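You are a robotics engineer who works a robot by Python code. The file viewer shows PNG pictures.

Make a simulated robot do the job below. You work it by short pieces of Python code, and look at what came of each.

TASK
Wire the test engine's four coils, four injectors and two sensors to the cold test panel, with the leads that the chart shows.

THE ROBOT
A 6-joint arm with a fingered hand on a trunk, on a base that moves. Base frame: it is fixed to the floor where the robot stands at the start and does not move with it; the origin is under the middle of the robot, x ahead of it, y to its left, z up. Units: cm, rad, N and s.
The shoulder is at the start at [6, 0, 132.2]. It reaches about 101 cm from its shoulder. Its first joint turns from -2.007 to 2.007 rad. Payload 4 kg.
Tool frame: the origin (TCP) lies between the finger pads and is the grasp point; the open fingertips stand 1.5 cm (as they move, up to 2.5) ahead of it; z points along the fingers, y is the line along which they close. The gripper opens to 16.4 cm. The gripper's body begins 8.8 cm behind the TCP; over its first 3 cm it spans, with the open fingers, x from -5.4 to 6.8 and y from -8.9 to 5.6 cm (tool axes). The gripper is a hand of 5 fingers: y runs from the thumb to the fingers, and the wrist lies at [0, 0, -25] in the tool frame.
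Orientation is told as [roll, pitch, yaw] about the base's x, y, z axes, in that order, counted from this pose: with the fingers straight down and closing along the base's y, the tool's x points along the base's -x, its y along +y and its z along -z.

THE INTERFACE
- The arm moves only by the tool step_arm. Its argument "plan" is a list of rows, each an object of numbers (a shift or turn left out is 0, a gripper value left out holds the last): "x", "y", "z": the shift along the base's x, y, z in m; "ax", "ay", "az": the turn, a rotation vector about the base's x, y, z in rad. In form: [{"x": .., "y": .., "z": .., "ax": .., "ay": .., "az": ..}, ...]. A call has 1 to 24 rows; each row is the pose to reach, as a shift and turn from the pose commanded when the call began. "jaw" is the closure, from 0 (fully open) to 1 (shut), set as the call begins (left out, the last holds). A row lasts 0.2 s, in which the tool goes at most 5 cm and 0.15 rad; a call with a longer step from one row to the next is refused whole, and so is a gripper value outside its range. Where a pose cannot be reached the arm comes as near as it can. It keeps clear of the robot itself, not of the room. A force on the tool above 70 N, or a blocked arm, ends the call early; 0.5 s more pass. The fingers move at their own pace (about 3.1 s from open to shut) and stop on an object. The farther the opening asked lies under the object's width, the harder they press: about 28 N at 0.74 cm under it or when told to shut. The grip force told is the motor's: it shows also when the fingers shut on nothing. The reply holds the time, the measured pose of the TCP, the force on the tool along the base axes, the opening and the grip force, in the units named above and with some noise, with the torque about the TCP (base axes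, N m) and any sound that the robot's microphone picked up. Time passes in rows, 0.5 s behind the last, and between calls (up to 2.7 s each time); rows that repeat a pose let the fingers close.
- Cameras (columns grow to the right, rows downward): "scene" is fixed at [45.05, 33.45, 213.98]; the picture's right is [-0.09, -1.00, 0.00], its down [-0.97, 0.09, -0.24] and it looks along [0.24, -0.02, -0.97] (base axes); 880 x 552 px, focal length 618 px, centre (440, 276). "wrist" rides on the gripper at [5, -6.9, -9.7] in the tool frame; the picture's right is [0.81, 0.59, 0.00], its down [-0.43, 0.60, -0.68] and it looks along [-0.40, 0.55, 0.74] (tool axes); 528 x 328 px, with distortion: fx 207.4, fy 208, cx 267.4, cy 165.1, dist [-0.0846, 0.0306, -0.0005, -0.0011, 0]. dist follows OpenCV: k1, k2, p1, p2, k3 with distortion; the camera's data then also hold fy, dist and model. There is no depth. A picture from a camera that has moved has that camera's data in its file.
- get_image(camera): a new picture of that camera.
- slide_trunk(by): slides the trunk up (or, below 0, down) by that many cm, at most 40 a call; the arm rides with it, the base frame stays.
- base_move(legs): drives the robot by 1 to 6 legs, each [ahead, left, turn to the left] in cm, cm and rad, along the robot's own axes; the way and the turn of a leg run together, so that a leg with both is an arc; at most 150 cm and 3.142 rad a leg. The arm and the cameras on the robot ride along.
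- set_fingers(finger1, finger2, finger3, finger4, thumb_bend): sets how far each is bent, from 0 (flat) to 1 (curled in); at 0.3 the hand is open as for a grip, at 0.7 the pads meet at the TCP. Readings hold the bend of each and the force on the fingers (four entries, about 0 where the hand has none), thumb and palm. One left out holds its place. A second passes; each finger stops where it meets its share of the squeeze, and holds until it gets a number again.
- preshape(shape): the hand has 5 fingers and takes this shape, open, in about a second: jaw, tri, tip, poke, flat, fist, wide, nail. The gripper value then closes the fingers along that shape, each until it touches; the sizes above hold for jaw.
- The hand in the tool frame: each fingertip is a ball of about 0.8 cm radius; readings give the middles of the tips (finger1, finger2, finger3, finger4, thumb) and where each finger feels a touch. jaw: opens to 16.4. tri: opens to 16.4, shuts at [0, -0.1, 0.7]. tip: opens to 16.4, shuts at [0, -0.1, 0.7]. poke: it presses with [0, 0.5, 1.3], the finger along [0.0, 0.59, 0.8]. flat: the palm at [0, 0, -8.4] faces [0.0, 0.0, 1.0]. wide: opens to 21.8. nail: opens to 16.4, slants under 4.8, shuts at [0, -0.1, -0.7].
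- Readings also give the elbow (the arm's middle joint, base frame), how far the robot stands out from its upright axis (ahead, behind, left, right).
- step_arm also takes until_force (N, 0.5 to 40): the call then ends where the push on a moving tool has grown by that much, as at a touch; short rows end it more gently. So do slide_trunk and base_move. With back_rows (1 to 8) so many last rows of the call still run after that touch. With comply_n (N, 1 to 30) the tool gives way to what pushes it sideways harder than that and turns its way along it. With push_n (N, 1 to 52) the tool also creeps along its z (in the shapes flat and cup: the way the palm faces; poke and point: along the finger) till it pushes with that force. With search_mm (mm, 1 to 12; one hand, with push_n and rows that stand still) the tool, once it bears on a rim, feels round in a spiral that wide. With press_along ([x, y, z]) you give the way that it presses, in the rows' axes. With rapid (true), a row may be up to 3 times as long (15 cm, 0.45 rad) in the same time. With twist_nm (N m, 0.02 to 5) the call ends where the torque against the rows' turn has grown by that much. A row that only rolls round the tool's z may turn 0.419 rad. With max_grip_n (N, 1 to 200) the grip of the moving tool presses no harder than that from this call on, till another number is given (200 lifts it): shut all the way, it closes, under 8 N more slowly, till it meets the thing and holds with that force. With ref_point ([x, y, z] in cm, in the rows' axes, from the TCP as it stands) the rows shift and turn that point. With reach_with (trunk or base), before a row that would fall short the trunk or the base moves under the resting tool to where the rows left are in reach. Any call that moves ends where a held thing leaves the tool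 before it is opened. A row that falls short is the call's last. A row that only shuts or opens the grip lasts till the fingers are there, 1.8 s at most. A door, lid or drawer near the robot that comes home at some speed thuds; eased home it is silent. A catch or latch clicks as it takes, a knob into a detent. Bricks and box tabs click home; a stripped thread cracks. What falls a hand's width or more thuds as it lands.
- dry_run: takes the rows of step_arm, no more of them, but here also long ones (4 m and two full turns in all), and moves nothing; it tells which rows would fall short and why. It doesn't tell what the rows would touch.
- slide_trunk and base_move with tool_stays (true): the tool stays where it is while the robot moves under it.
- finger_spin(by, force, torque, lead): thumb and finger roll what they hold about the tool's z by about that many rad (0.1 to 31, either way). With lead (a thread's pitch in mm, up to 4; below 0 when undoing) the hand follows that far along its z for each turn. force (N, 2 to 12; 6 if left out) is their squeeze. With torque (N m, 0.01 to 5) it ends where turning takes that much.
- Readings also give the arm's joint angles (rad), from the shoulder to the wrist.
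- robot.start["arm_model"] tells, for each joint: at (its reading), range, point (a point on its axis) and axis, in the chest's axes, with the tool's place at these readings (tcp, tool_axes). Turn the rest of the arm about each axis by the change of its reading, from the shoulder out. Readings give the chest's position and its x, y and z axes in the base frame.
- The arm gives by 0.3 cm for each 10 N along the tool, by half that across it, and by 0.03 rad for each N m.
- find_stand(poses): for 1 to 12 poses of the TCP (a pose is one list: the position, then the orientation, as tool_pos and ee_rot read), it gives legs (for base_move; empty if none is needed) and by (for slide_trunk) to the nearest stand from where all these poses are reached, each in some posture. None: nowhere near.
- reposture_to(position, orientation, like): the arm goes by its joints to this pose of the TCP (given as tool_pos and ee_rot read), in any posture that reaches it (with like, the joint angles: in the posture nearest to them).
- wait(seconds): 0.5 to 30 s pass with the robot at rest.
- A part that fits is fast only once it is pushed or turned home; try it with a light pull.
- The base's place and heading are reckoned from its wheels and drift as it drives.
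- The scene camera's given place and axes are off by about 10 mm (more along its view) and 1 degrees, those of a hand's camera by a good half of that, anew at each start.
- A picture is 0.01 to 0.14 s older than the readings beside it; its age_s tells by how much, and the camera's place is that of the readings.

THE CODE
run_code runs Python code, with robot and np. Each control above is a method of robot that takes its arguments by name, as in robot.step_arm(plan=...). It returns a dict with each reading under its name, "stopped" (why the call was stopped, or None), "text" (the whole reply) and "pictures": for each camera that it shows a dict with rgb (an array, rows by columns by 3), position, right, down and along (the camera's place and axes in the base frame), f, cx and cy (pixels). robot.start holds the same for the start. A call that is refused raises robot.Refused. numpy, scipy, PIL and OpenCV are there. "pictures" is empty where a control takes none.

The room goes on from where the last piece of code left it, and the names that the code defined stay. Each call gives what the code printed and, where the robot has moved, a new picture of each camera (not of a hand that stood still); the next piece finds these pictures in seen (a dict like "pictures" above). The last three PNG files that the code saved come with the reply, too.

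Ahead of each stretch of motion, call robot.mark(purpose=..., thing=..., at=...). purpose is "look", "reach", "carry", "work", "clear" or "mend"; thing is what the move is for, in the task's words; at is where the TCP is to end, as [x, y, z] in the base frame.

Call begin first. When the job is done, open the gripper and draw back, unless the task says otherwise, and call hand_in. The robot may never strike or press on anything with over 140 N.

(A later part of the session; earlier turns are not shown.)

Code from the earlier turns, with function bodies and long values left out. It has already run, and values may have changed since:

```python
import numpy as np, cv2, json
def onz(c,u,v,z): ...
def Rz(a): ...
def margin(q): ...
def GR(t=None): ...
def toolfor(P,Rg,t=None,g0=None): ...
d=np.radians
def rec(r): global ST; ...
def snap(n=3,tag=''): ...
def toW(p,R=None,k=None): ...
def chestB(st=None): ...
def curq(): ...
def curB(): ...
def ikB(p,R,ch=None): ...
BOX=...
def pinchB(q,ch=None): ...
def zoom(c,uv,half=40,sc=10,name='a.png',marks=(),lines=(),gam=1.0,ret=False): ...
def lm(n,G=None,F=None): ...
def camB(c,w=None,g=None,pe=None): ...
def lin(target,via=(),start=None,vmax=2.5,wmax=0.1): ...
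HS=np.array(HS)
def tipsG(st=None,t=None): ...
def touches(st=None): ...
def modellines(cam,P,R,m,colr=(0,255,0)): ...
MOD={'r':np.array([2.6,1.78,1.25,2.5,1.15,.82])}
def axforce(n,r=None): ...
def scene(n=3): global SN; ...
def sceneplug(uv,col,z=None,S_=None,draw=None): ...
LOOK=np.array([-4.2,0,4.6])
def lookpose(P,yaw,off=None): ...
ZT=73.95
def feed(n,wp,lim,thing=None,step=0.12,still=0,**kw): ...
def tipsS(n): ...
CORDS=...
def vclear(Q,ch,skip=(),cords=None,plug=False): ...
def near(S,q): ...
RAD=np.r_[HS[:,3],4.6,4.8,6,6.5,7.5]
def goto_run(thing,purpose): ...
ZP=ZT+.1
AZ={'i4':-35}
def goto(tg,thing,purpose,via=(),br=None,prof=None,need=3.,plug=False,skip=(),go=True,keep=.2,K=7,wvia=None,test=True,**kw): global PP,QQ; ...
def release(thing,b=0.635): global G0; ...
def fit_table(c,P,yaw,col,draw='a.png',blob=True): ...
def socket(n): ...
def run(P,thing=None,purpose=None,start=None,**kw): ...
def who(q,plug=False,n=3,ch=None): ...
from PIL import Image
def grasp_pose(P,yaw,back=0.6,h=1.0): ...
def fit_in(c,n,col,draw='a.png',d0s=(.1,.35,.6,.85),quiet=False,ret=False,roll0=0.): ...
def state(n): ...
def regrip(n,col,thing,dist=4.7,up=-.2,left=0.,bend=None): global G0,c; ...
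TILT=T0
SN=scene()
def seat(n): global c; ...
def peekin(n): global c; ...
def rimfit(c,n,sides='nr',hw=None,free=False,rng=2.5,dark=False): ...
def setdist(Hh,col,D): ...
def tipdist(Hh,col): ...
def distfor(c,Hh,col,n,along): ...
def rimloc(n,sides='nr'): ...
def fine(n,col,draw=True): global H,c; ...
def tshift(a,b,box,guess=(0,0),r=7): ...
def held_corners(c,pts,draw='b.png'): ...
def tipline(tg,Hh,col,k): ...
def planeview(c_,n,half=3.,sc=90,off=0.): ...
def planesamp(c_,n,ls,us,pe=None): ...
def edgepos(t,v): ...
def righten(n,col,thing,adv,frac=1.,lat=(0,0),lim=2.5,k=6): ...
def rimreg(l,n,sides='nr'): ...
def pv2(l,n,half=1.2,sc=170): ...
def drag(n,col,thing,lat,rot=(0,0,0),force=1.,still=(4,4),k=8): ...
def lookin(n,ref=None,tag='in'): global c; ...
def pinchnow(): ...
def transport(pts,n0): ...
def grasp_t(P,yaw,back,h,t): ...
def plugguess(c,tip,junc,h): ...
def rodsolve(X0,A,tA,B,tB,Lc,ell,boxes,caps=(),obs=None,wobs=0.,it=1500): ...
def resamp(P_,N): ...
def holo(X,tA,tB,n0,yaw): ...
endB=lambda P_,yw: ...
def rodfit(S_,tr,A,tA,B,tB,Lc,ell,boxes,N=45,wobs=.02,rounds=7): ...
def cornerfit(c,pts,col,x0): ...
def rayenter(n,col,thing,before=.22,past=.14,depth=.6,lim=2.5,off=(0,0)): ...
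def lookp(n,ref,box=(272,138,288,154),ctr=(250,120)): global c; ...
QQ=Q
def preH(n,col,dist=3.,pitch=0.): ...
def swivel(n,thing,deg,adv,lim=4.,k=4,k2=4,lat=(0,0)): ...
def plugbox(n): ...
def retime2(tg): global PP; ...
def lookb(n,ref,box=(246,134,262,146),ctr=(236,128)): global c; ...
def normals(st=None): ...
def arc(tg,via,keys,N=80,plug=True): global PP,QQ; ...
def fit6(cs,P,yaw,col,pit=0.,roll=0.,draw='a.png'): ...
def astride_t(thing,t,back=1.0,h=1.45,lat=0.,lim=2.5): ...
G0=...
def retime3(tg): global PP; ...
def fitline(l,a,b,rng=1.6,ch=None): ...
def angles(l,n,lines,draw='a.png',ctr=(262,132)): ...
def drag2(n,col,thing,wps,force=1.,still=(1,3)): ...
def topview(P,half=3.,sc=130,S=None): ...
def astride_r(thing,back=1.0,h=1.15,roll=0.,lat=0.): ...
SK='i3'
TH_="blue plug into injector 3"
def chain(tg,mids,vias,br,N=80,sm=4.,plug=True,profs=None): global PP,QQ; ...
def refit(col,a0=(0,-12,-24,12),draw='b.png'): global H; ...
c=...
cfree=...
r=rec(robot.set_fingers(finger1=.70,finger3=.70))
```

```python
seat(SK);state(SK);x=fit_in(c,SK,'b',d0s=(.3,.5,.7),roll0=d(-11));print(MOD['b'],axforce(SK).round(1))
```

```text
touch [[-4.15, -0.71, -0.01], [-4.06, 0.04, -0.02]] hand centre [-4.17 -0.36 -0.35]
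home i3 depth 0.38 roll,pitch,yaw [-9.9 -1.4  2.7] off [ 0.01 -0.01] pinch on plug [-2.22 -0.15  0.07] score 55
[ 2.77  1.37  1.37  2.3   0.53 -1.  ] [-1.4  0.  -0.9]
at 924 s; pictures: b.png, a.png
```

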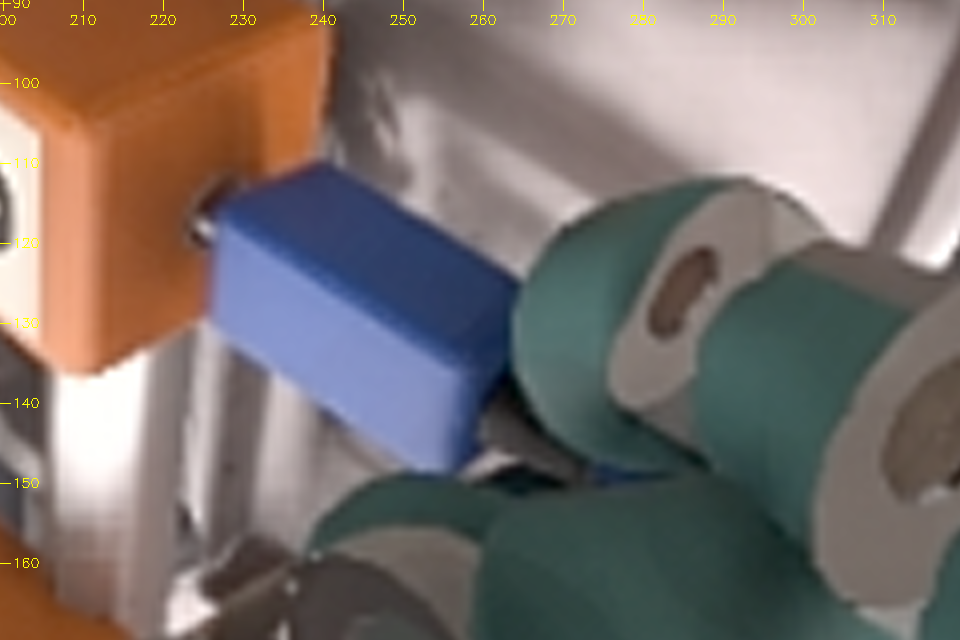

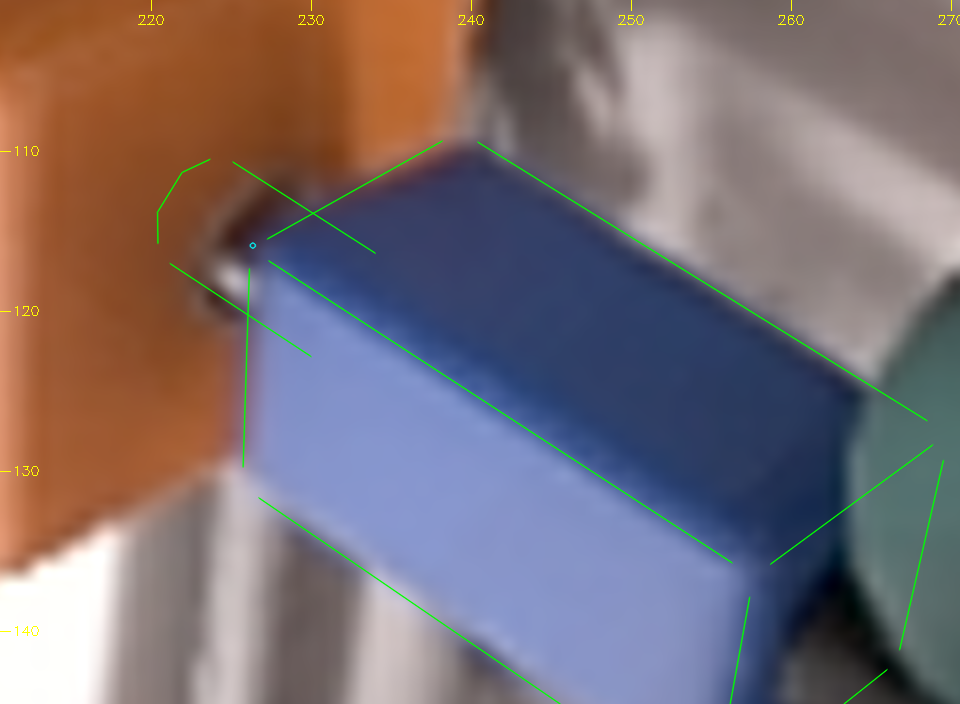

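```python
r=feed(SK,[(.12,.08,.03),(.45,.14,.08),(1.6,.16,.15)],16,TH_,step=.15)
print([l for l in r['text'].split('\n') if 'snap' in l or 'click' in l]);seat(SK);x=fit_in(c,SK,'b',d0s=(.5,.7,.9),roll0=d(-10))
```

```text
moved [1.34 0.26 0.35] force [-13.2   0.8   0.8] fingers 6.7 11.4 ['heard: snap']
['heard: snap']
home i3 depth 0.92 roll,pitch,yaw [-6.9 -2.  -1.9] off [0.07 0.03] pinch on plug [-1.61 -0.22  0.21] score 48
at 927 s; pictures: scene, wrist, b.png, a.png
```

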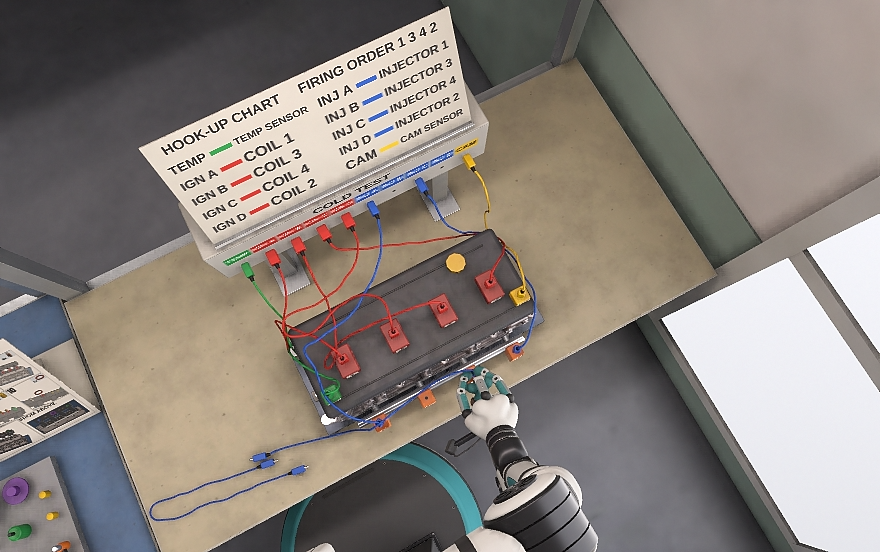

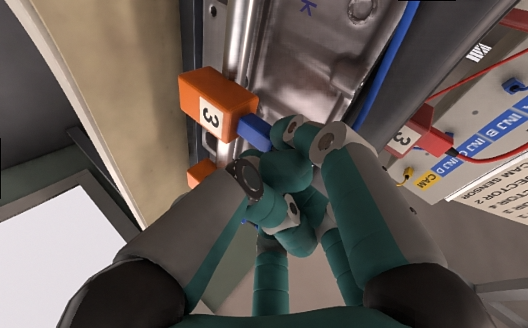

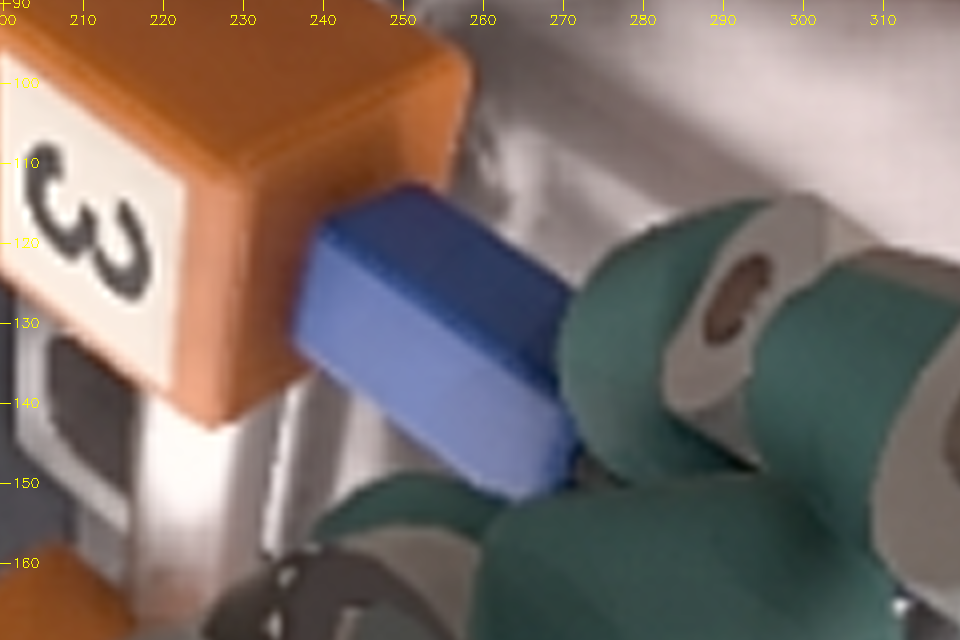

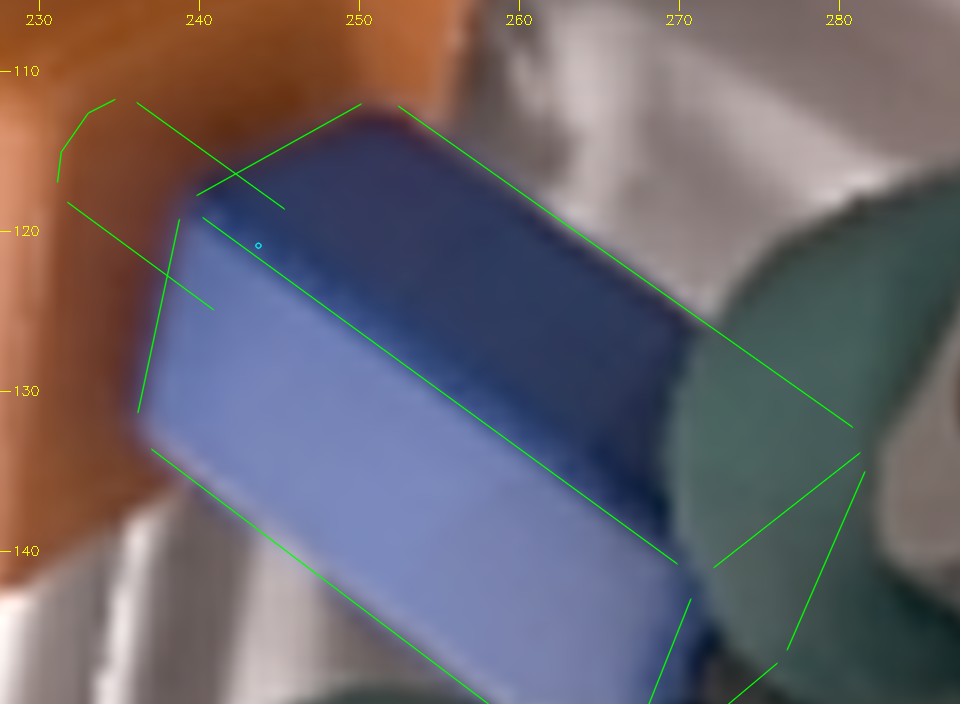

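```python
print(LOOK,np.degrees(TILT))
```

```text
[-4.2  0.   4.6] 37.0
at 927 s; pictures: none, as the robot has not moved
```

```python
Rs=socket(SK)[1];p0,R0=curB()
robot.mark(purpose="clear",thing=TH_,at=[float(v) for v in toW(p0+Rs@[-.6,0,0])])
r=run([(p0+Rs@[-.3,0,0],R0),(p0+Rs@[-.6,0,0],R0)]);print(axforce(SK).round(1))
release(TH_,.635);tipsS(SK);print(ST['bend'])
S_=scene();zoom(SN,(370,430),(130,70),4,'a.png')
```

```text
[-11.    0.6  -4.6]
fingers [0.1, 0.0, 0.0, 0.0, 0.0, 0.0] []
tips f1,f3,f2 (along,left,up) [[-3.52, -2.1, -0.1], [-3.43, 2.22, -0.13], [-2.96, 0.32, 2.46]]
[0.63, 0.82, 0.63, 0.9, 1.0]
at 929 s; pictures: scene, wrist, a.png
```

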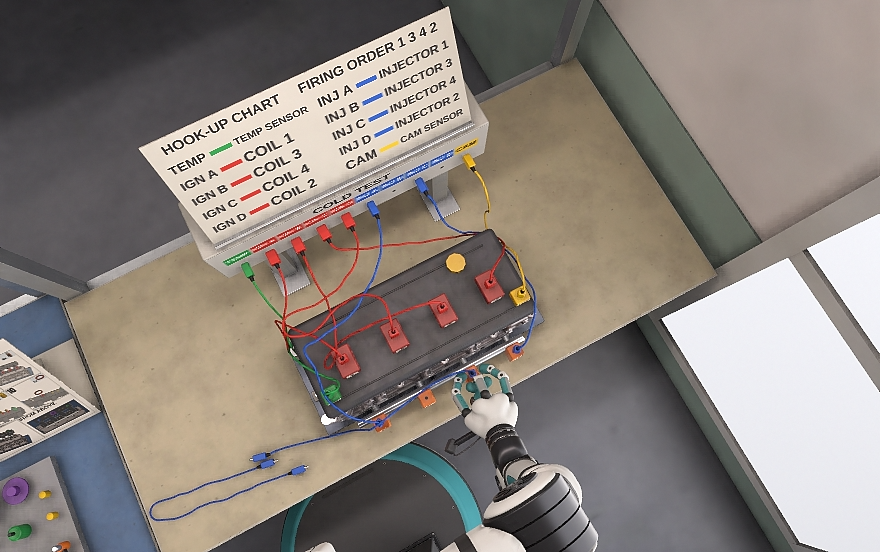

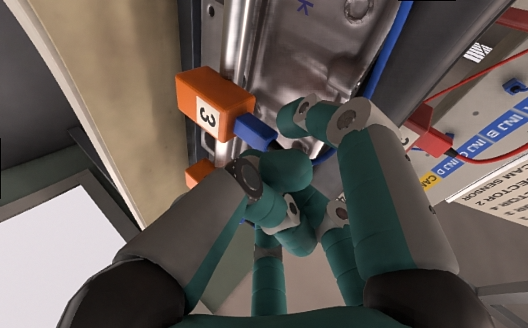

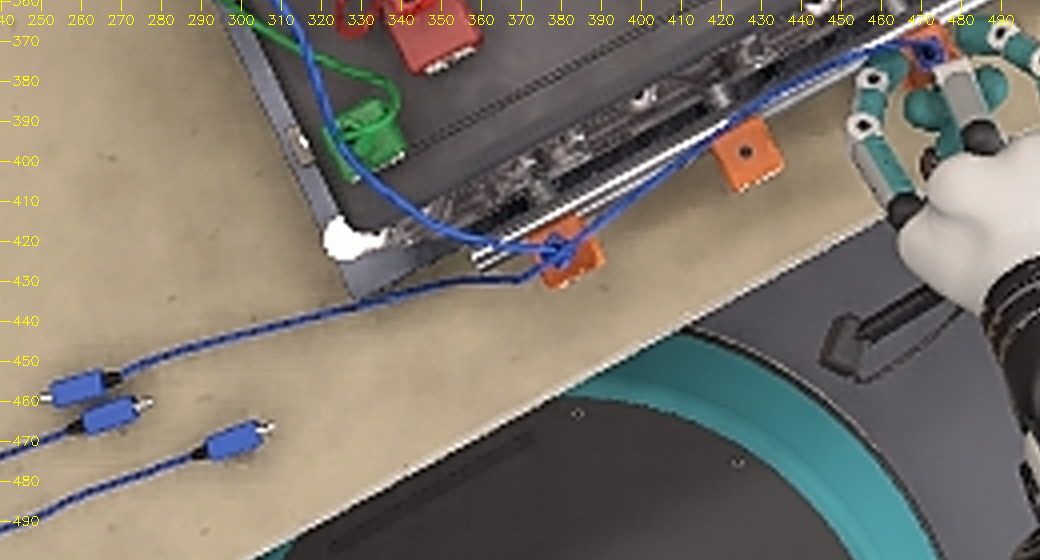

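```python
Pa,ya=sceneplug((259,457),'b');Pb,yb=sceneplug((267.5,463.5),'b');Pc_,yc=sceneplug((299,469.5),'b')
im=topview(np.array([65.,50.,ZT+.8]),half=9,sc=50);Image.fromarray(im).save('a.png')
print(onz(SN,259.3,457,ZT+.8).round(2),onz(SN,267.5,463.5,ZT+.8).round(2),onz(SN,250.5,459.3,ZT+.7).round(2),onz(SN,277.3,460.3,ZT+.7).round(2))
ch=chestB();P=onz(SN,259.3,457,ZT+.8)
for yw in (82,65,50):
  for t in (37,30,22):
    p,R=grasp_t(P,d(yw),1.0,1.15,d(t))
    print(yw,t,[(q.round(2).tolist(),round(margin(q),2),[w for w in who(q,n=3) if w[1]!='table'][:2]) for q in ikB(p,R) if margin(q)>.03])
```

```text
scene plug [66.06 51.39 74.75] yaw -72
scene plug [66.06 51.39 74.75] yaw -72
scene plug [60.63 45.51 74.75] yaw -98
[67.06 51.86 74.75] [64.96 50.82 74.75] [67.52 53.8  74.65] [64.58 48.66 74.65]
82 37 [([0.32, 1.71, 1.67, 1.73, 0.64, 0.22], 0.77, [(-0.5, 'engine', 26), (1.0, 'temp', 26)]), ([0.32, 1.71, 1.67, -1.41, -0.64, -2.92], 0.08, [(-0.5, 'engine', 26), (1.0, 'temp', 26)])]
82 30 [([0.22, 1.67, 1.73, 1.93, 0.56, 0.13], 0.83, [(2.6, 'engine', 26), (3.4, 'temp', 26)])]
82 22 [([0.11, 1.63, 1.78, 2.18, 0.47, 0.02], 0.69, [(6.1, 'engine', 26), (6.6, 'temp', 26)])]
65 37 [([0.32, 1.74, 1.76, 2.1, 0.76, 0.11], 0.65, [(2.8, 'engine', 26), (4.9, 'I1', 26)])]
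65 30 [([0.21, 1.69, 1.8, 2.27, 0.69, 0.07], 0.59, [(4.5, 'engine', 26), (6.0, 'temp', 26)])]
65 22 [([0.09, 1.65, 1.84, 2.46, 0.59, 0.05], 0.41, [(7.1, 'engine', 26), (8.2, 'temp', 26)])]
50 37 [([0.27, 1.78, 1.82, 2.39, 0.92, 0.11], 0.48, [(6.6, 'B4', 26), (6.6, 'C1', 26)])]
50 30 [([0.15, 1.72, 1.85, 2.52, 0.83, 0.13], 0.34, [(7.2, 'B4', 26), (7.2, 'C1', 26)])]
50 22 [([0.03, 1.66, 1.87, 2.67, 0.7, 0.15], 0.2, [(8.6, 'plate', 2), (8.7, 'B4', 26)])]
at 929 s; pictures: a.png
```

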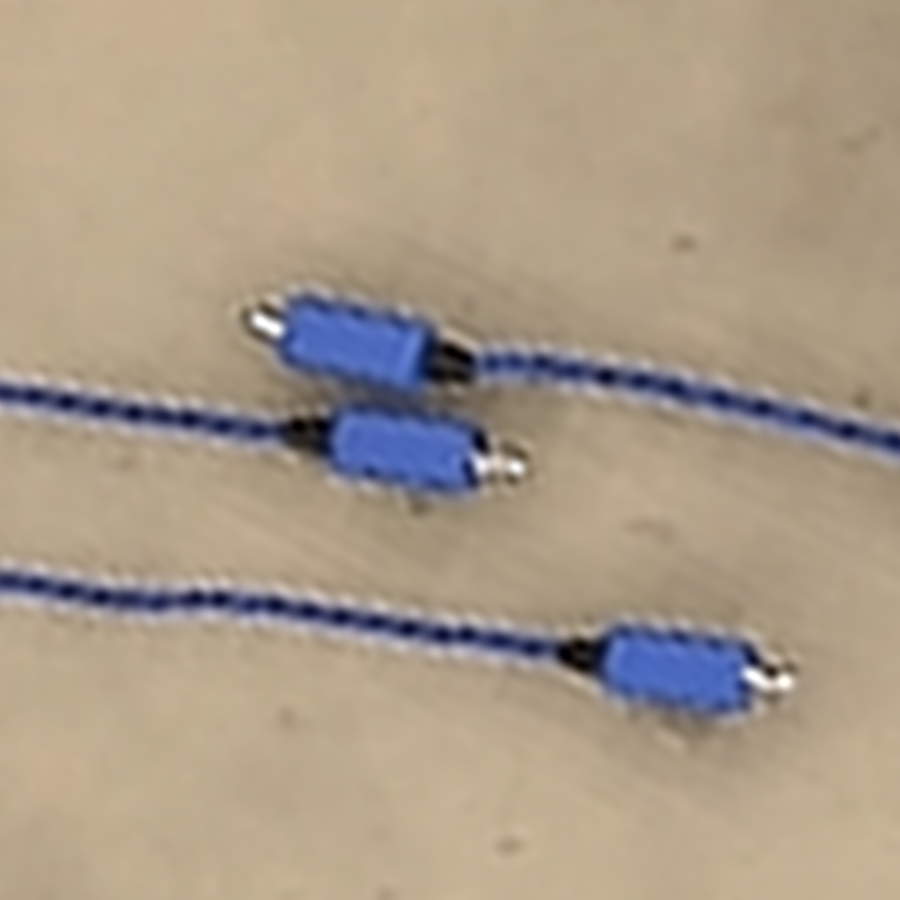

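```python
CORDS['I3']=np.array([(60.9,2.8,88),(61.2,3.2,91),(62.4,6,93),(62.7,10,93),(62,16,91),(61,22,88.5),(60.3,25,87),(60,28,76),(62,33,74.2)],float)
BOX['pli3']=(np.array([60.0,1.87,85.22]),np.array([61.8,3.67,88.02]))
PLUG=np.array([67.1,51.9,ZT+.7]);PYAW=d(77);P2A=np.array([64.96,50.85,ZT+.7])
WHAT="free plug of injector 3's blue lead"
Rs=socket('i3')[1];print(pinchnow().round(1),curq().round(2),Rs.round(2))
for yw in(60,50,40):
    tg=toolfor(*lookpose(np.array([68.4,53.2,0]),d(yw),off=(-3.2,0,4.2)))
    print(yw,[(q.round(2).tolist(),round(margin(q),2),who(q,n=2)) for q in ikB(*tg)])
```

```text
[61.   2.7 88.8] [ 1.53  1.48  1.67 -1.37 -0.92  0.62] [[ 0.   -0.14 -0.99]
 [ 0.   -0.99  0.14]
 [-1.    0.    0.  ]]
60 [([0.33, 1.64, 1.91, 2.2, 0.82, 0.06], 0.6, [(4.2, 'table', 0), (5.5, 'engine', 26)]), ([0.33, 1.64, 1.91, -0.94, -0.82, -3.08], -0.07, [(4.2, 'table', 0), (5.5, 'engine', 26)])]
50 [([0.28, 1.67, 1.96, 2.4, 0.94, 0.08], 0.46, [(4.2, 'table', 4), (4.4, 'B4', 26)]), ([0.28, 1.67, 1.96, -0.74, -0.94, -3.06], -0.06, [(4.2, 'table', 4), (4.4, 'B4', 26)])]
40 [([0.19, 1.7, 1.99, 2.59, 1.07, 0.16], 0.27, [(2.4, 'B4', 26), (2.4, 'C1', 26)]), ([0.19, 1.7, 1.99, -0.55, -1.07, -2.99], 0.02, [(2.4, 'B4', 26), (2.4, 'C1', 26)])]
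at 929 s; pictures: none, as the robot has not moved
```

```python
tg=toolfor(*lookpose(np.array([67.9,53.1,0]),d(56),off=(-3.0,0,4.0)))
for via,prof in [([[57.5,3.2,90.5],[56,10,99],[60,30,108],[64,48,97]],[(.12,0.0),(.5,.5),(.88,.97)]),([[57.5,3.2,90.5],[57,8,100],[64,28,110],[66,50,98]],[(.12,0.0),(.5,.55),(.88,.97)])]:
    goto(tg,WHAT,"reach",via=via,br=0,prof=prof,test=False,need=3.)
    print([who(QQ[i],n=1)[0] for i in range(0,len(QQ),5)])
```

```text
min clear 0.46 at 0 (sphere 0), margin 0.14, min|j6| 0.02, rows 24
[61, 3, 89]:0.5 [58, 5, 94]:1.9 [56, 12, 98]:2.9 [60, 19, 102]:4.7 [60, 27, 108]:6.3 [63, 38, 106]:7.9 [65, 47, 99]:8.0 [66, 50, 90]:6.3 [66, 51, 79]:4.0
[ 1.53  1.48  1.67 -1.37 -0.92  0.62] -> [0.32 1.66 1.93 2.29 0.87 0.05] turn [2.78, 2.37]
[(0.5, 'pli3', 0), (1.9, 'I3', 0), (2.6, 'I3', 0), (4.6, 'B4', 26), (2.9, 'B4', 26), (4.7, 'B4', 25), (5.9, 'B4', 21), (6.3, 'G', 1), (7.5, 'B4', 6), (7.9, 'B4', 6), (8.9, 'G', 12), (9.3, 'G', 19), (8.4, 'G', 19), (8.0, 'tplug', 19), (6.9, 'G', 26), (6.5, 'engine', 25), (4.0, 'table', 0)]
min clear 0.46 at 0 (sphere 0), margin 0.14, min|j6| 0.01, rows 25
[61, 3, 89]:0.5 [58, 5, 94]:1.9 [57, 11, 99]:3.5 [64, 19, 104]:4.6 [64, 27, 110]:4.9 [66, 40, 108]:8.1 [67, 49, 100]:9.3 [67, 50, 90]:6.5 [66, 51, 79]:4.0
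[ 1.53  1.48  1.67 -1.37 -0.92  0.62] -> [0.32 1.66 1.93 2.29 0.87 0.05] turn [2.76, 2.37]
[(0.5, 'pli3', 0), (2.0, 'I3', 0), (2.3, 'I3', 0), (4.7, 'I3', 0), (3.5, 'B4', 26), (5.8, 'B4', 25), (6.1, 'G', 1), (4.9, 'G', 0), (7.2, 'G', 0), (8.1, 'G', 0), (9.8, 'G', 12), (11.2, 'G', 13), (10.6, 'G', 19), (9.3, 'tboot', 19), (7.6, 'G', 26), (6.7, 'G', 26), (4.0, 'table', 0)]
at 929 s; pictures: none, as the robot has not moved
```

```python
goto(tg,WHAT,"reach",via=[[57.8,3.0,89.5],[55.5,5.5,94],[57,13,101],[60,30,108],[64,48,97]],br=0,prof=[(.14,0.0),(.52,.5),(.88,.97)],test=False,need=3.,keep=.5)
print([pinchB(q,chestB()).round(1).tolist() for q in QQ[:12:2]]);print([who(QQ[i],n=1)[0] for i in range(0,len(QQ),5)])
ok=retime3(tg)
cl=vclear(QQ,chestB())[0].min(1)
if ok and cl[8:].min()>1.8:
    goto_run(WHAT,"reach");c=snap(4,'look P1b');zoom(c,(264,125),(70,50),7,'a.png',gam=.8)
```

```text
min clear 0.46 at 0 (sphere 0), margin 0.14, min|j6| 0.03, rows 24
[61, 3, 89]:0.5 [57, 5, 93]:1.9 [56, 10, 98]:3.8 [59, 18, 103]:5.6 [59, 27, 108]:6.3 [62, 39, 106]:7.4 [64, 47, 98]:8.7 [65, 50, 90]:6.9 [66, 51, 79]:4.0
[ 1.53  1.48  1.67 -1.37 -0.92  0.62] -> [0.32 1.66 1.93 2.29 0.87 0.05] turn [2.81, 2.37]
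[[60.8, 2.6, 88.9], [59.5, 2.8, 89.3], [58.6, 3.0, 89.9], [58.0, 3.4, 90.5], [57.3, 4.0, 91.6], [56.7, 4.8, 92.8]]
[(0.5, 'pli3', 0), (1.9, 'I3', 0), (3.3, 'I3', 0), (4.6, 'I3', 0), (3.9, 'B4', 26), (5.6, 'B4', 25), (5.7, 'B4', 21), (6.3, 'B4', 21), (7.0, 'B4', 6), (7.4, 'B4', 6), (8.8, 'B4', 6), (9.2, 'G', 19), (8.8, 'tboot', 19), (8.7, 'tplug', 19), (7.5, 'engine', 19), (7.0, 'engine', 25), (4.0, 'table', 0)]
24 rows, min|j6| 0.045 every row is in reach
at [0.33 1.66 1.93 2.27 0.86 0.05] off [-0.05  0.03  0.04] fingers 0.0 0.0 []
at 934 s; pictures: scene, wrist, a.png
```

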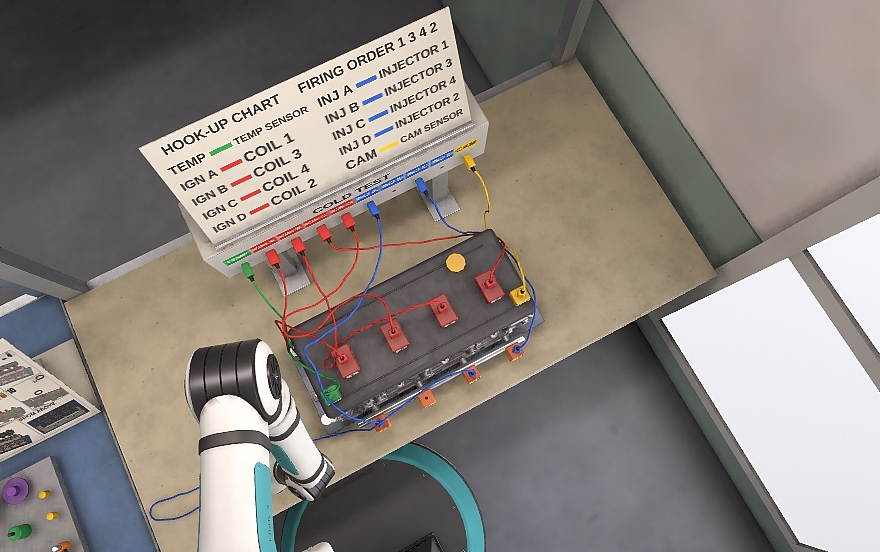

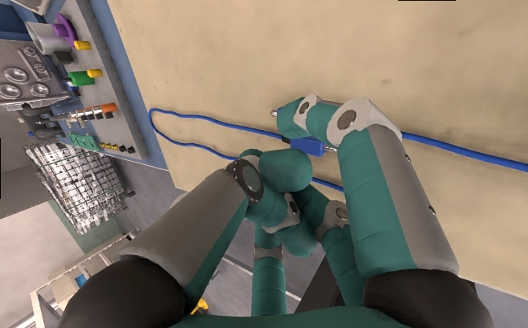

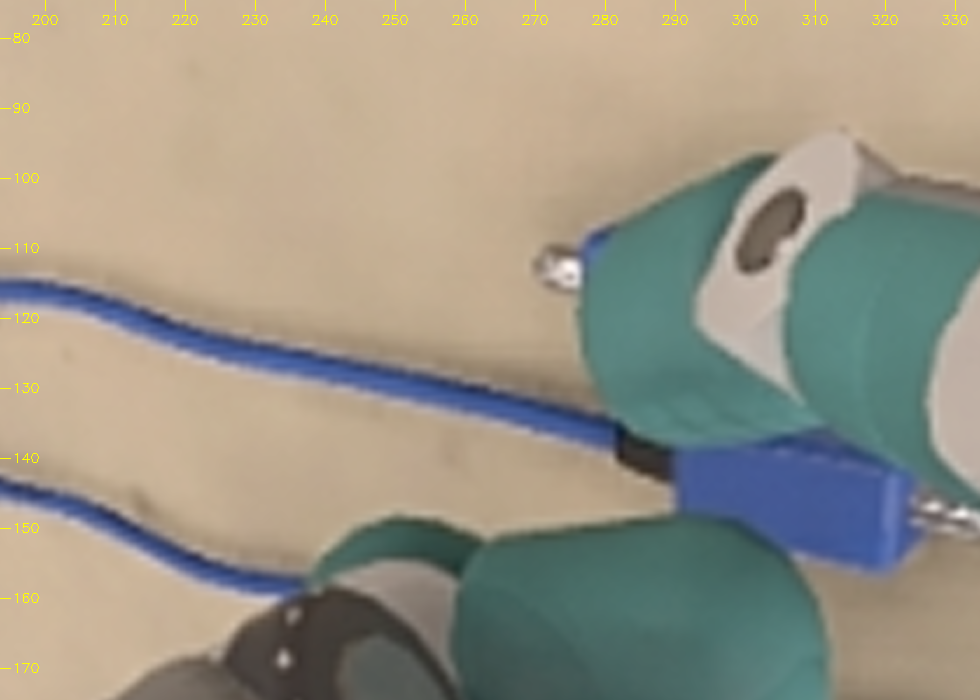

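```python
cam=camB(c);zc=ZP+.685;print(ZP,ZT)
print('P1b pin tip',onz(cam,270.5,112,zc).round(2),'P2a boot end',onz(cam,282,138,zc).round(2),'pin',onz(cam,334,149.5,zc).round(2),'cord',onz(cam,260,131.5,ZT+.35).round(2),onz(cam,240,127,ZT+.2).round(2),'P1b cord',onz(cam,405,136,ZT+.2).round(2),onz(cam,440,143,ZT+.2).round(2))
Pq,yq=fit_table(c,P2A,d(-98),'b',draw='a.png',blob=False)
zoom(c,(300,130),(50,35),10,'b.png',gam=.8,lines=modellines(cam,np.array([67.1,51.9,zc]),Rz(d(77)),MOD['b']))
print(G0,tipsG()[0])
```

```text
74.05 73.95
P1b pin tip [67.73 53.94 74.74] P2a boot end [65.44 53.13 74.74] pin [64.72 48.55 74.74] cord [65.84 55.81 74.3 ] [66.23 58.45 74.15] P1b cord [65.8  43.95 74.15] [65.43 42.04 74.15]
table fit [65.12 50.69] yaw -95.5 n 47 med 0.17
[0.47 0.57 0.72] [0.37 0.58 0.66]
at 934 s; pictures: a.png, b.png
```

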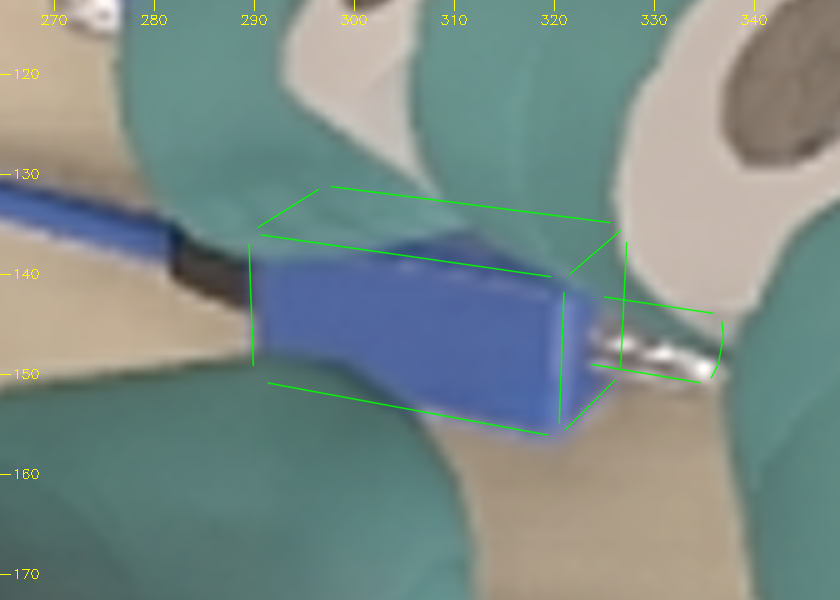

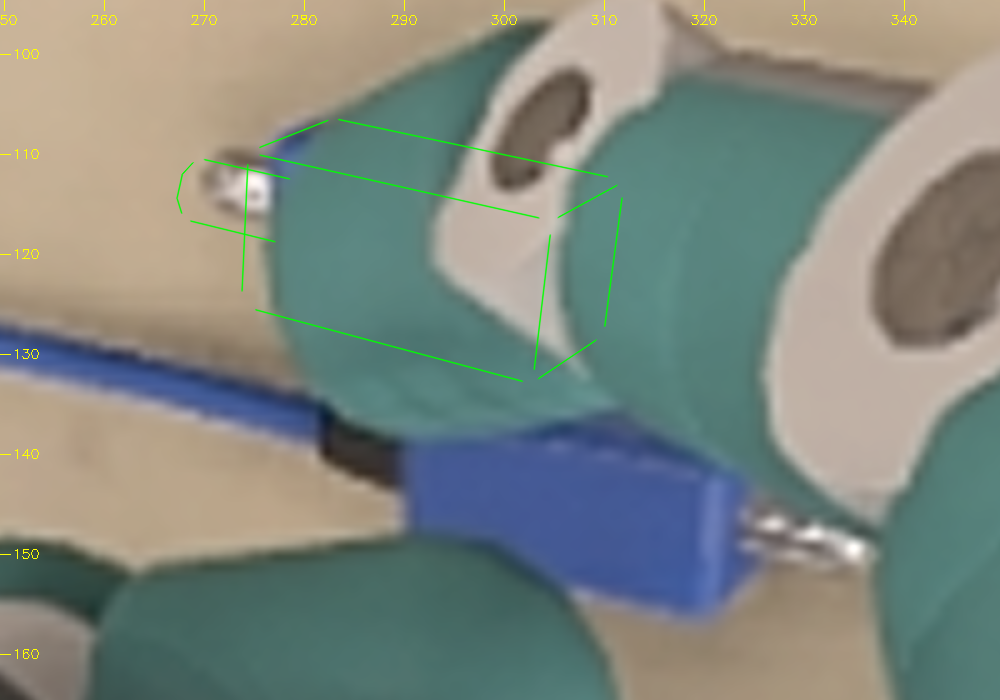

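```python
def f3pose(xy,yaw,h):
    T=np.array(ST['fingertips']);half=np.linalg.norm(T[0]-T[2])/2
    return grasp_pose(np.array([xy[0],xy[1],0])+Rz(yaw)@[0,-half,0],yaw,0.,h=h)
def tipsB():
    T=curB()[0]+np.array(ST['fingertips'])@curB()[1].T;q=T[[0,2]]-[0,0,ZT];print('f1,f3',q.round(2).tolist(),'forces',ST['finger forces'][:4]);return q
yw=d(56);tA=f3pose((66.55,54.25),yw,1.22);tB=f3pose((67.75,53.05),yw,1.2)
print([who(near(ikB(*t_),curq()),n=3) for t_ in (tA,tB)])
P=lin(tA,via=[tA[0]+np.array([-.2,0,1.8])],vmax=1.8)
robot.mark(purpose="reach",thing=WHAT,at=[float(v) for v in toW(tB[0])])
r=run(P);q=tipsB()
if max(ST['finger forces'][:4])<.4 and abs(q[1,2]-1.22)<.25 and np.linalg.norm(q[1,:2]-[66.55,54.25])<.3:
    r=run(lin(tB,vmax=.5));tipsB()
c=snap(4,'nudged P1b');zoom(c,(275,130),(50,35),10,'a.png',gam=.8)
```

```text
[[(0.1, 'table', 0), (5.4, 'engine', 26), (7.5, 'temp', 26)], [(0.1, 'table', 0), (3.8, 'engine', 26), (5.8, 'temp', 26)]]
f1,f3 [[70.04, 51.89, 1.29], [66.51, 54.39, 1.26]] forces [0.0, 0.1, 0.0, 0.0]
f1,f3 [[71.22, 50.64, 1.12], [67.77, 53.03, 1.09]] forces [0.0, 0.0, 0.2, 0.0]
at 938 s; pictures: scene, wrist, a.png
```

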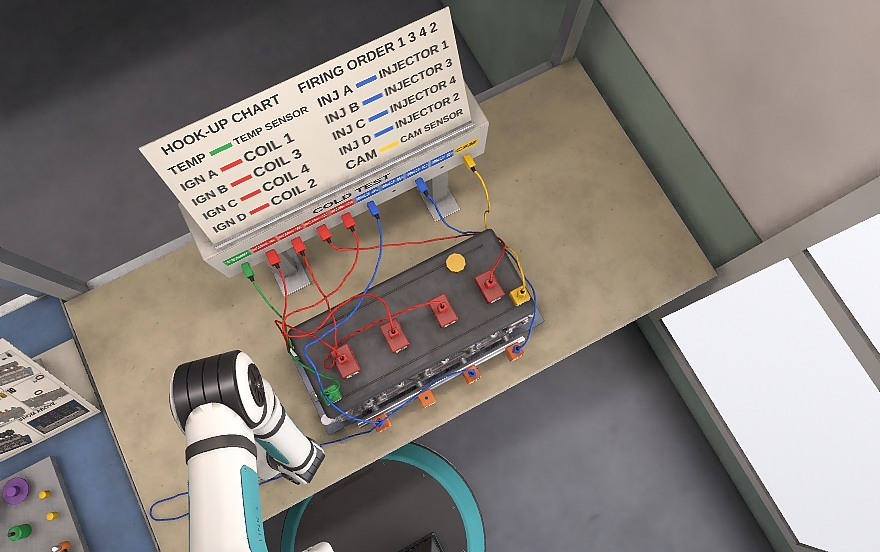

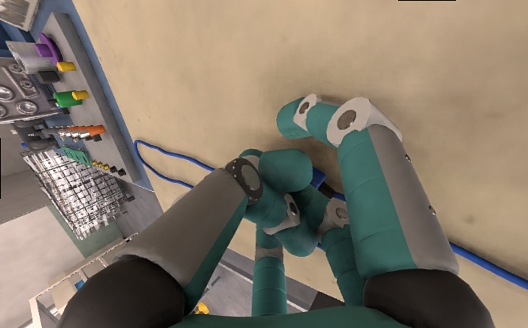

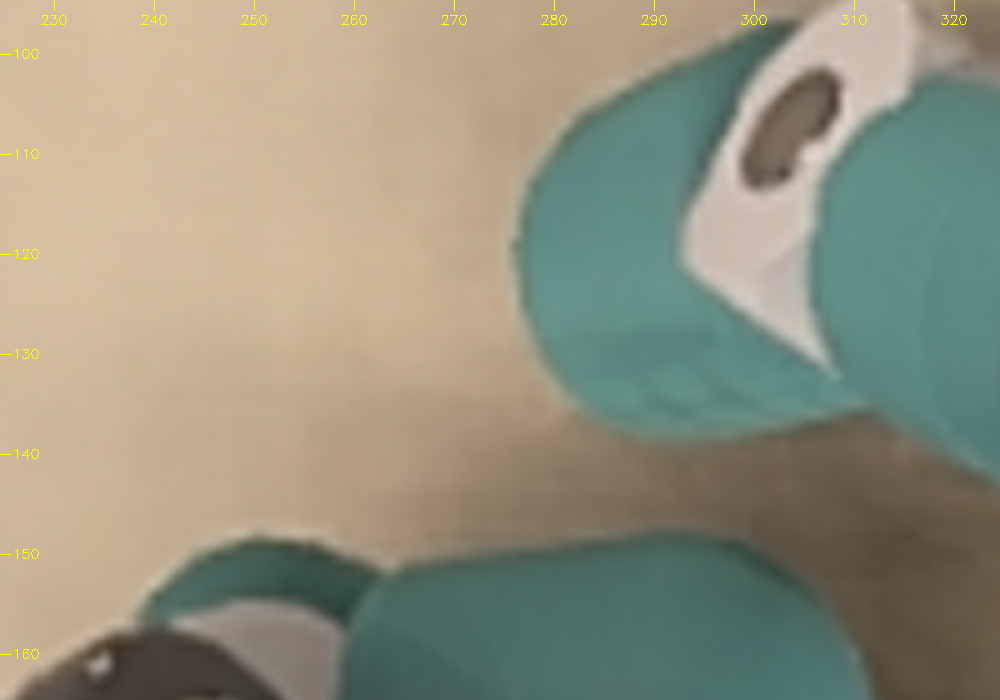

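```python
cam=camB(c)
zoom(c,(325,182),(36,26),14,'a.png',gam=.7)
print(touches(ST),ST['finger forces'])
for uv in [(455,247),(490,263),(525,281)]: print(onz(cam,*uv,ZT+.25).round(2))
```

```text
[None, None, None, None, None] [0.0, 0.0, 0.2, 0.0, 0.0, 0.1]
[64.4  42.14 74.2 ]
[63.95 40.78 74.2 ]
[63.47 39.67 74.2 ]
at 938 s; pictures: a.png
```

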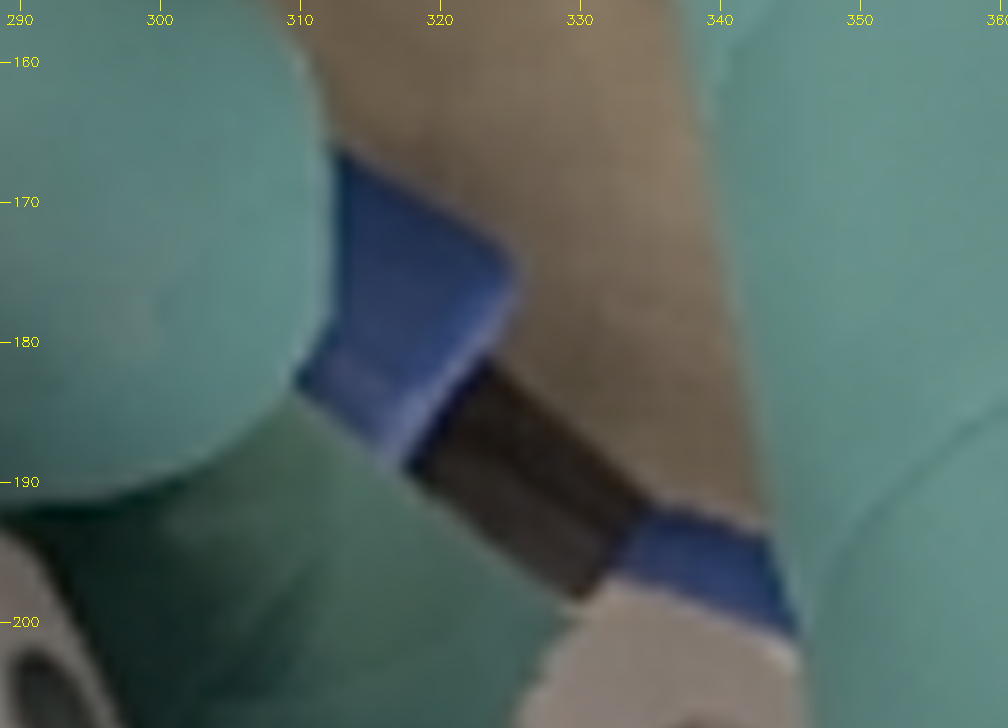

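```python
zc=ZP+.685
print('bottom right rear corner',onz(cam,325.5,175,ZP+.05).round(2),'bottom edge',onz(cam,313,166,ZP+.05).round(2),'top right rear',onz(cam,317.5,187,ZP+1.3).round(2),'boot end',onz(cam,332,196,zc).round(2),'boot root',onz(cam,319,184,zc).round(2))
best=None
for yw_ in (45,55,65):
  for P_ in ([68.0,51.3,0],[68.3,51.2,0],[67.8,51.6,0]):
    Pq,yq=fit_table(c,np.array(P_),d(yw_),'b',draw=None,blob=False)
```

```text
bottom right rear corner [67.59 49.17 74.1 ] bottom edge [68.13 49.99 74.1 ] top right rear [67.41 49.21 75.35] boot end [66.53 48.56 74.74] boot root [67.25 49.38 74.74]
numpy/_core/fromnumeric.py:3860: RuntimeWarning: Mean of empty slice.
  return _methods._mean(a, axis=axis, dtype=dtype,
numpy/_core/_methods.py:144: RuntimeWarning: invalid value encountered in scalar divide
  ret = ret.dtype.type(ret / rcount)
table fit [67.92 51.51] yaw 48.6 n 0 med nan
table fit [68.42 50.85] yaw 68.4 n 10 med 0.11
table fit [75.   42.77] yaw -63.4 n 0 med nan
table fit [68.2  51.37] yaw 64.9 n 3 med 0.0
table fit [68.24 51.38] yaw 57.7 n 0 med nan
table fit [67.72 51.55] yaw 59.6 n 0 med nan
table fit [67.5  51.49] yaw 83.3 n 0 med nan
table fit [68.04 51.43] yaw 72.9 n 0 med nan
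table fit [67.8 51.6] yaw 65.0 n 0 med nan
at 938 s; pictures: none, as the robot has not moved
```

```python
for mid in [(68.55,49.95),(68.5,49.05),(67.25,49.87)]:
  for yw_ in (45,50,56,62):
    p,R=grasp_pose(np.array([*mid,0]),d(yw_),0,1.15);q=near(ikB(p,R),curq());print(mid,yw_,round(margin(q),2),[w for w in who(q,n=3) if w[1]!='table'])
print(len(HS),HS[24:].round(1),RAD[len(HS):])
Gr=GR();print(((HS[:,:3]-G0)@Gr).round(1).tolist(),HS[:,3].round(1).tolist())
```

```text
(68.55, 49.95) 45 0.44 [(5.8, 'engine', 26), (6.5, 'plate', 2)]
(68.55, 49.95) 50 0.53 [(4.5, 'engine', 26), (6.5, 'I1', 26)]
(68.55, 49.95) 56 0.6 [(3.0, 'engine', 26), (5.1, 'I1', 26)]
(68.55, 49.95) 62 0.66 [(1.6, 'engine', 26), (3.6, 'temp', 26)]
(68.5, 49.05) 45 0.47 [(5.2, 'engine', 26), (5.6, 'plate', 2)]
(68.5, 49.05) 50 0.56 [(4.0, 'engine', 26), (5.7, 'plate', 2)]
(68.5, 49.05) 56 0.62 [(2.5, 'engine', 26), (4.4, 'I1', 26)]
(68.5, 49.05) 62 0.67 [(1.0, 'engine', 26), (3.0, 'I1', 26)]
(67.25, 49.87) 45 0.44 [(6.4, 'B4', 26), (6.4, 'C1', 26)]
(67.25, 49.87) 50 0.53 [(5.4, 'engine', 26), (6.5, 'plate', 2)]
(67.25, 49.87) 56 0.59 [(3.9, 'engine', 26), (5.7, 'I1', 26)]
(67.25, 49.87) 62 0.65 [(2.4, 'engine', 26), (4.3, 'I1', 26)]
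27 [[  3.7  -5.1 -12.3   1.3]
 [  0.    0.  -18.    3.9]
 [  0.    0.  -25.    4.9]] [4.6 4.8 6.  6.5 7.5]
[[-0.0, -2.2, 0.0], [-1.5, -3.7, 1.3], [-3.8, -5.4, 3.3], [-5.0, -4.7, 5.3], [-0.0, 2.3, 0.0], [-1.5, 3.8, 1.3], [-3.8, 5.5, 3.3], [-5.0, 4.8, 5.3], [-0.6, -1.7, 5.9], [-1.4, -2.1, 8.0], [0.2, 0.0, 2.2], [-1.9, 0.0, 1.4], [-5.4, 0.0, 1.9], [-7.1, 0.0, 3.7], [-1.0, 0.3, 3.1], [-0.2, 2.0, 6.0], [-1.3, 2.3, 8.1], [-3.9, -2.1, 11.2], [-7.1, -3.4, 8.8], [-9.1, 0.0, 7.3], [-7.1, 3.5, 8.8], [-3.9, 2.2, 11.2], [-7.1, 0.0, 10.6], [-4.0, -8.9, 11.3], [-5.7, -5.9, 12.0], [-10.7, 0.0, 15.4], [-14.9, 0.0, 21.0]] [1.0, 0.9, 1.1, 1.1, 1.0, 0.9, 1.1, 1.1, 1.1, 1.1, 0.8, 0.9, 1.0, 1.1, 0.9, 1.0, 1.1, 2.2, 2.2, 2.2, 2.2, 2.2, 4.5, 1.9, 1.3, 3.9, 4.9]
at 938 s; pictures: none, as the robot has not moved
```

```python
yw=d(54);t1=f3pose((67.12,52.55),yw,1.3)
robot.mark(purpose="reach",thing=WHAT,at=[float(v) for v in toW(t1[0])])
r=run(lin(t1,vmax=.5));tipsB()
r=rec(robot.set_fingers(finger1=.695,finger3=.695));print(r['bend']);tipsB();print(normals())
c=snap(3,'nose pinch');zoom(c,(290,150),(60,45),8,'a.png',gam=.7)
```

```text
f1,f3 [[70.54, 49.88, 1.24], [67.17, 52.37, 1.25]] forces [0.0, 0.0, 0.2, 0.1]
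[0.69, 0.82, 0.71, 0.9, 1.0]
f1,f3 [[69.8, 50.87, 1.47], [68.52, 51.59, 1.63]] forces [0.0, 0.2, 0.0, 0.0]
([None, None], np.float64(1.48))
at 940 s; pictures: scene, wrist, a.png
```

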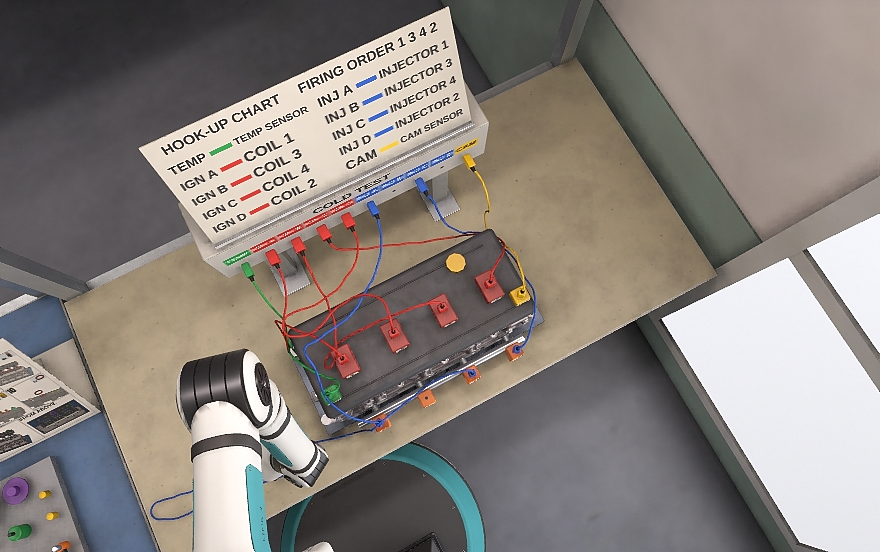

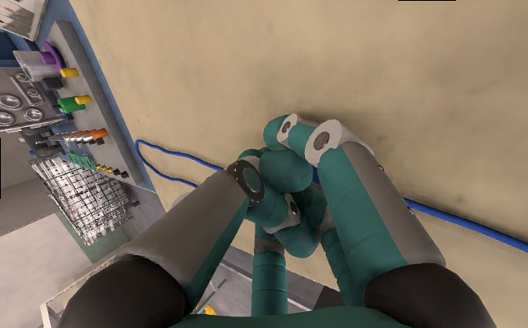

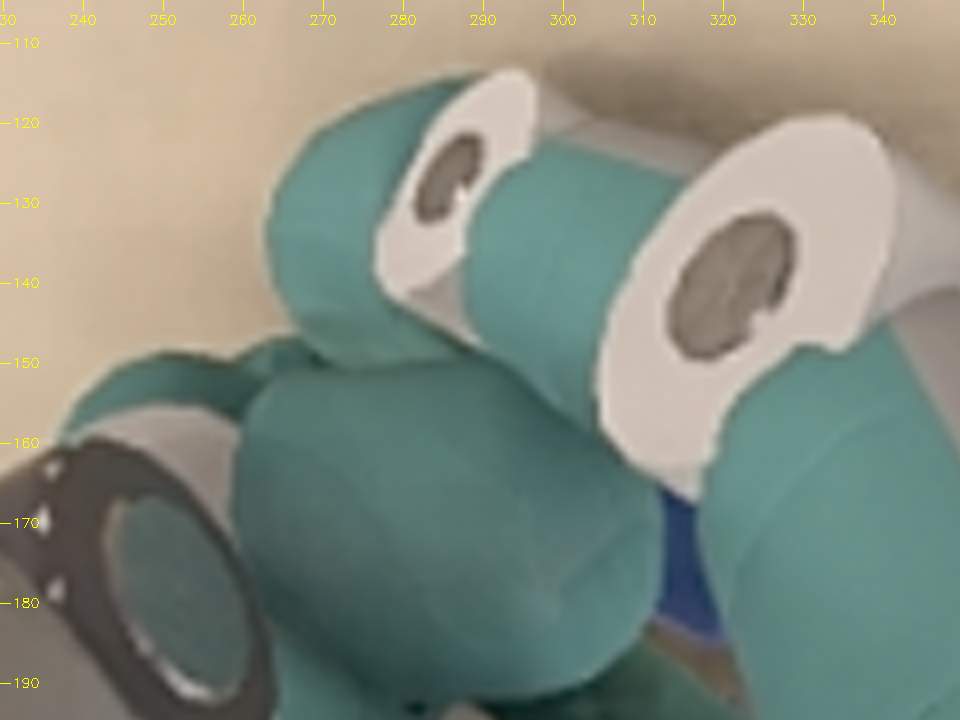

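```python
cam=camB(c);print(onz(cam,312,181,ZP+1.35).round(2),onz(cam,320,185,ZP+1.35).round(2),[onz(cam,*uv,ZT+.25).round(2) for uv in[(412,203),(470,224),(525,246)]])
robot.mark(purpose="mend",thing=WHAT,at=[float(v) for v in ST['tool_pos']])
r=rec(robot.set_fingers(finger1=.635,finger3=.635));tipsB()
c=snap(4,'open again');zoom(c,(320,172),(42,32),12,'a.png',gam=.7)
```

```text
[67.03 48.94 75.4 ] [66.82 48.45 75.4 ] [array([65.71, 43.7 , 74.2 ]), array([64.98, 41.22, 74.2 ]), array([64.33, 39.43, 74.2 ])]
f1,f3 [[70.61, 49.88, 1.23], [67.23, 52.33, 1.29]] forces [0.0, 0.0, 0.2, 0.0]
at 941 s; pictures: scene, wrist, a.png
```

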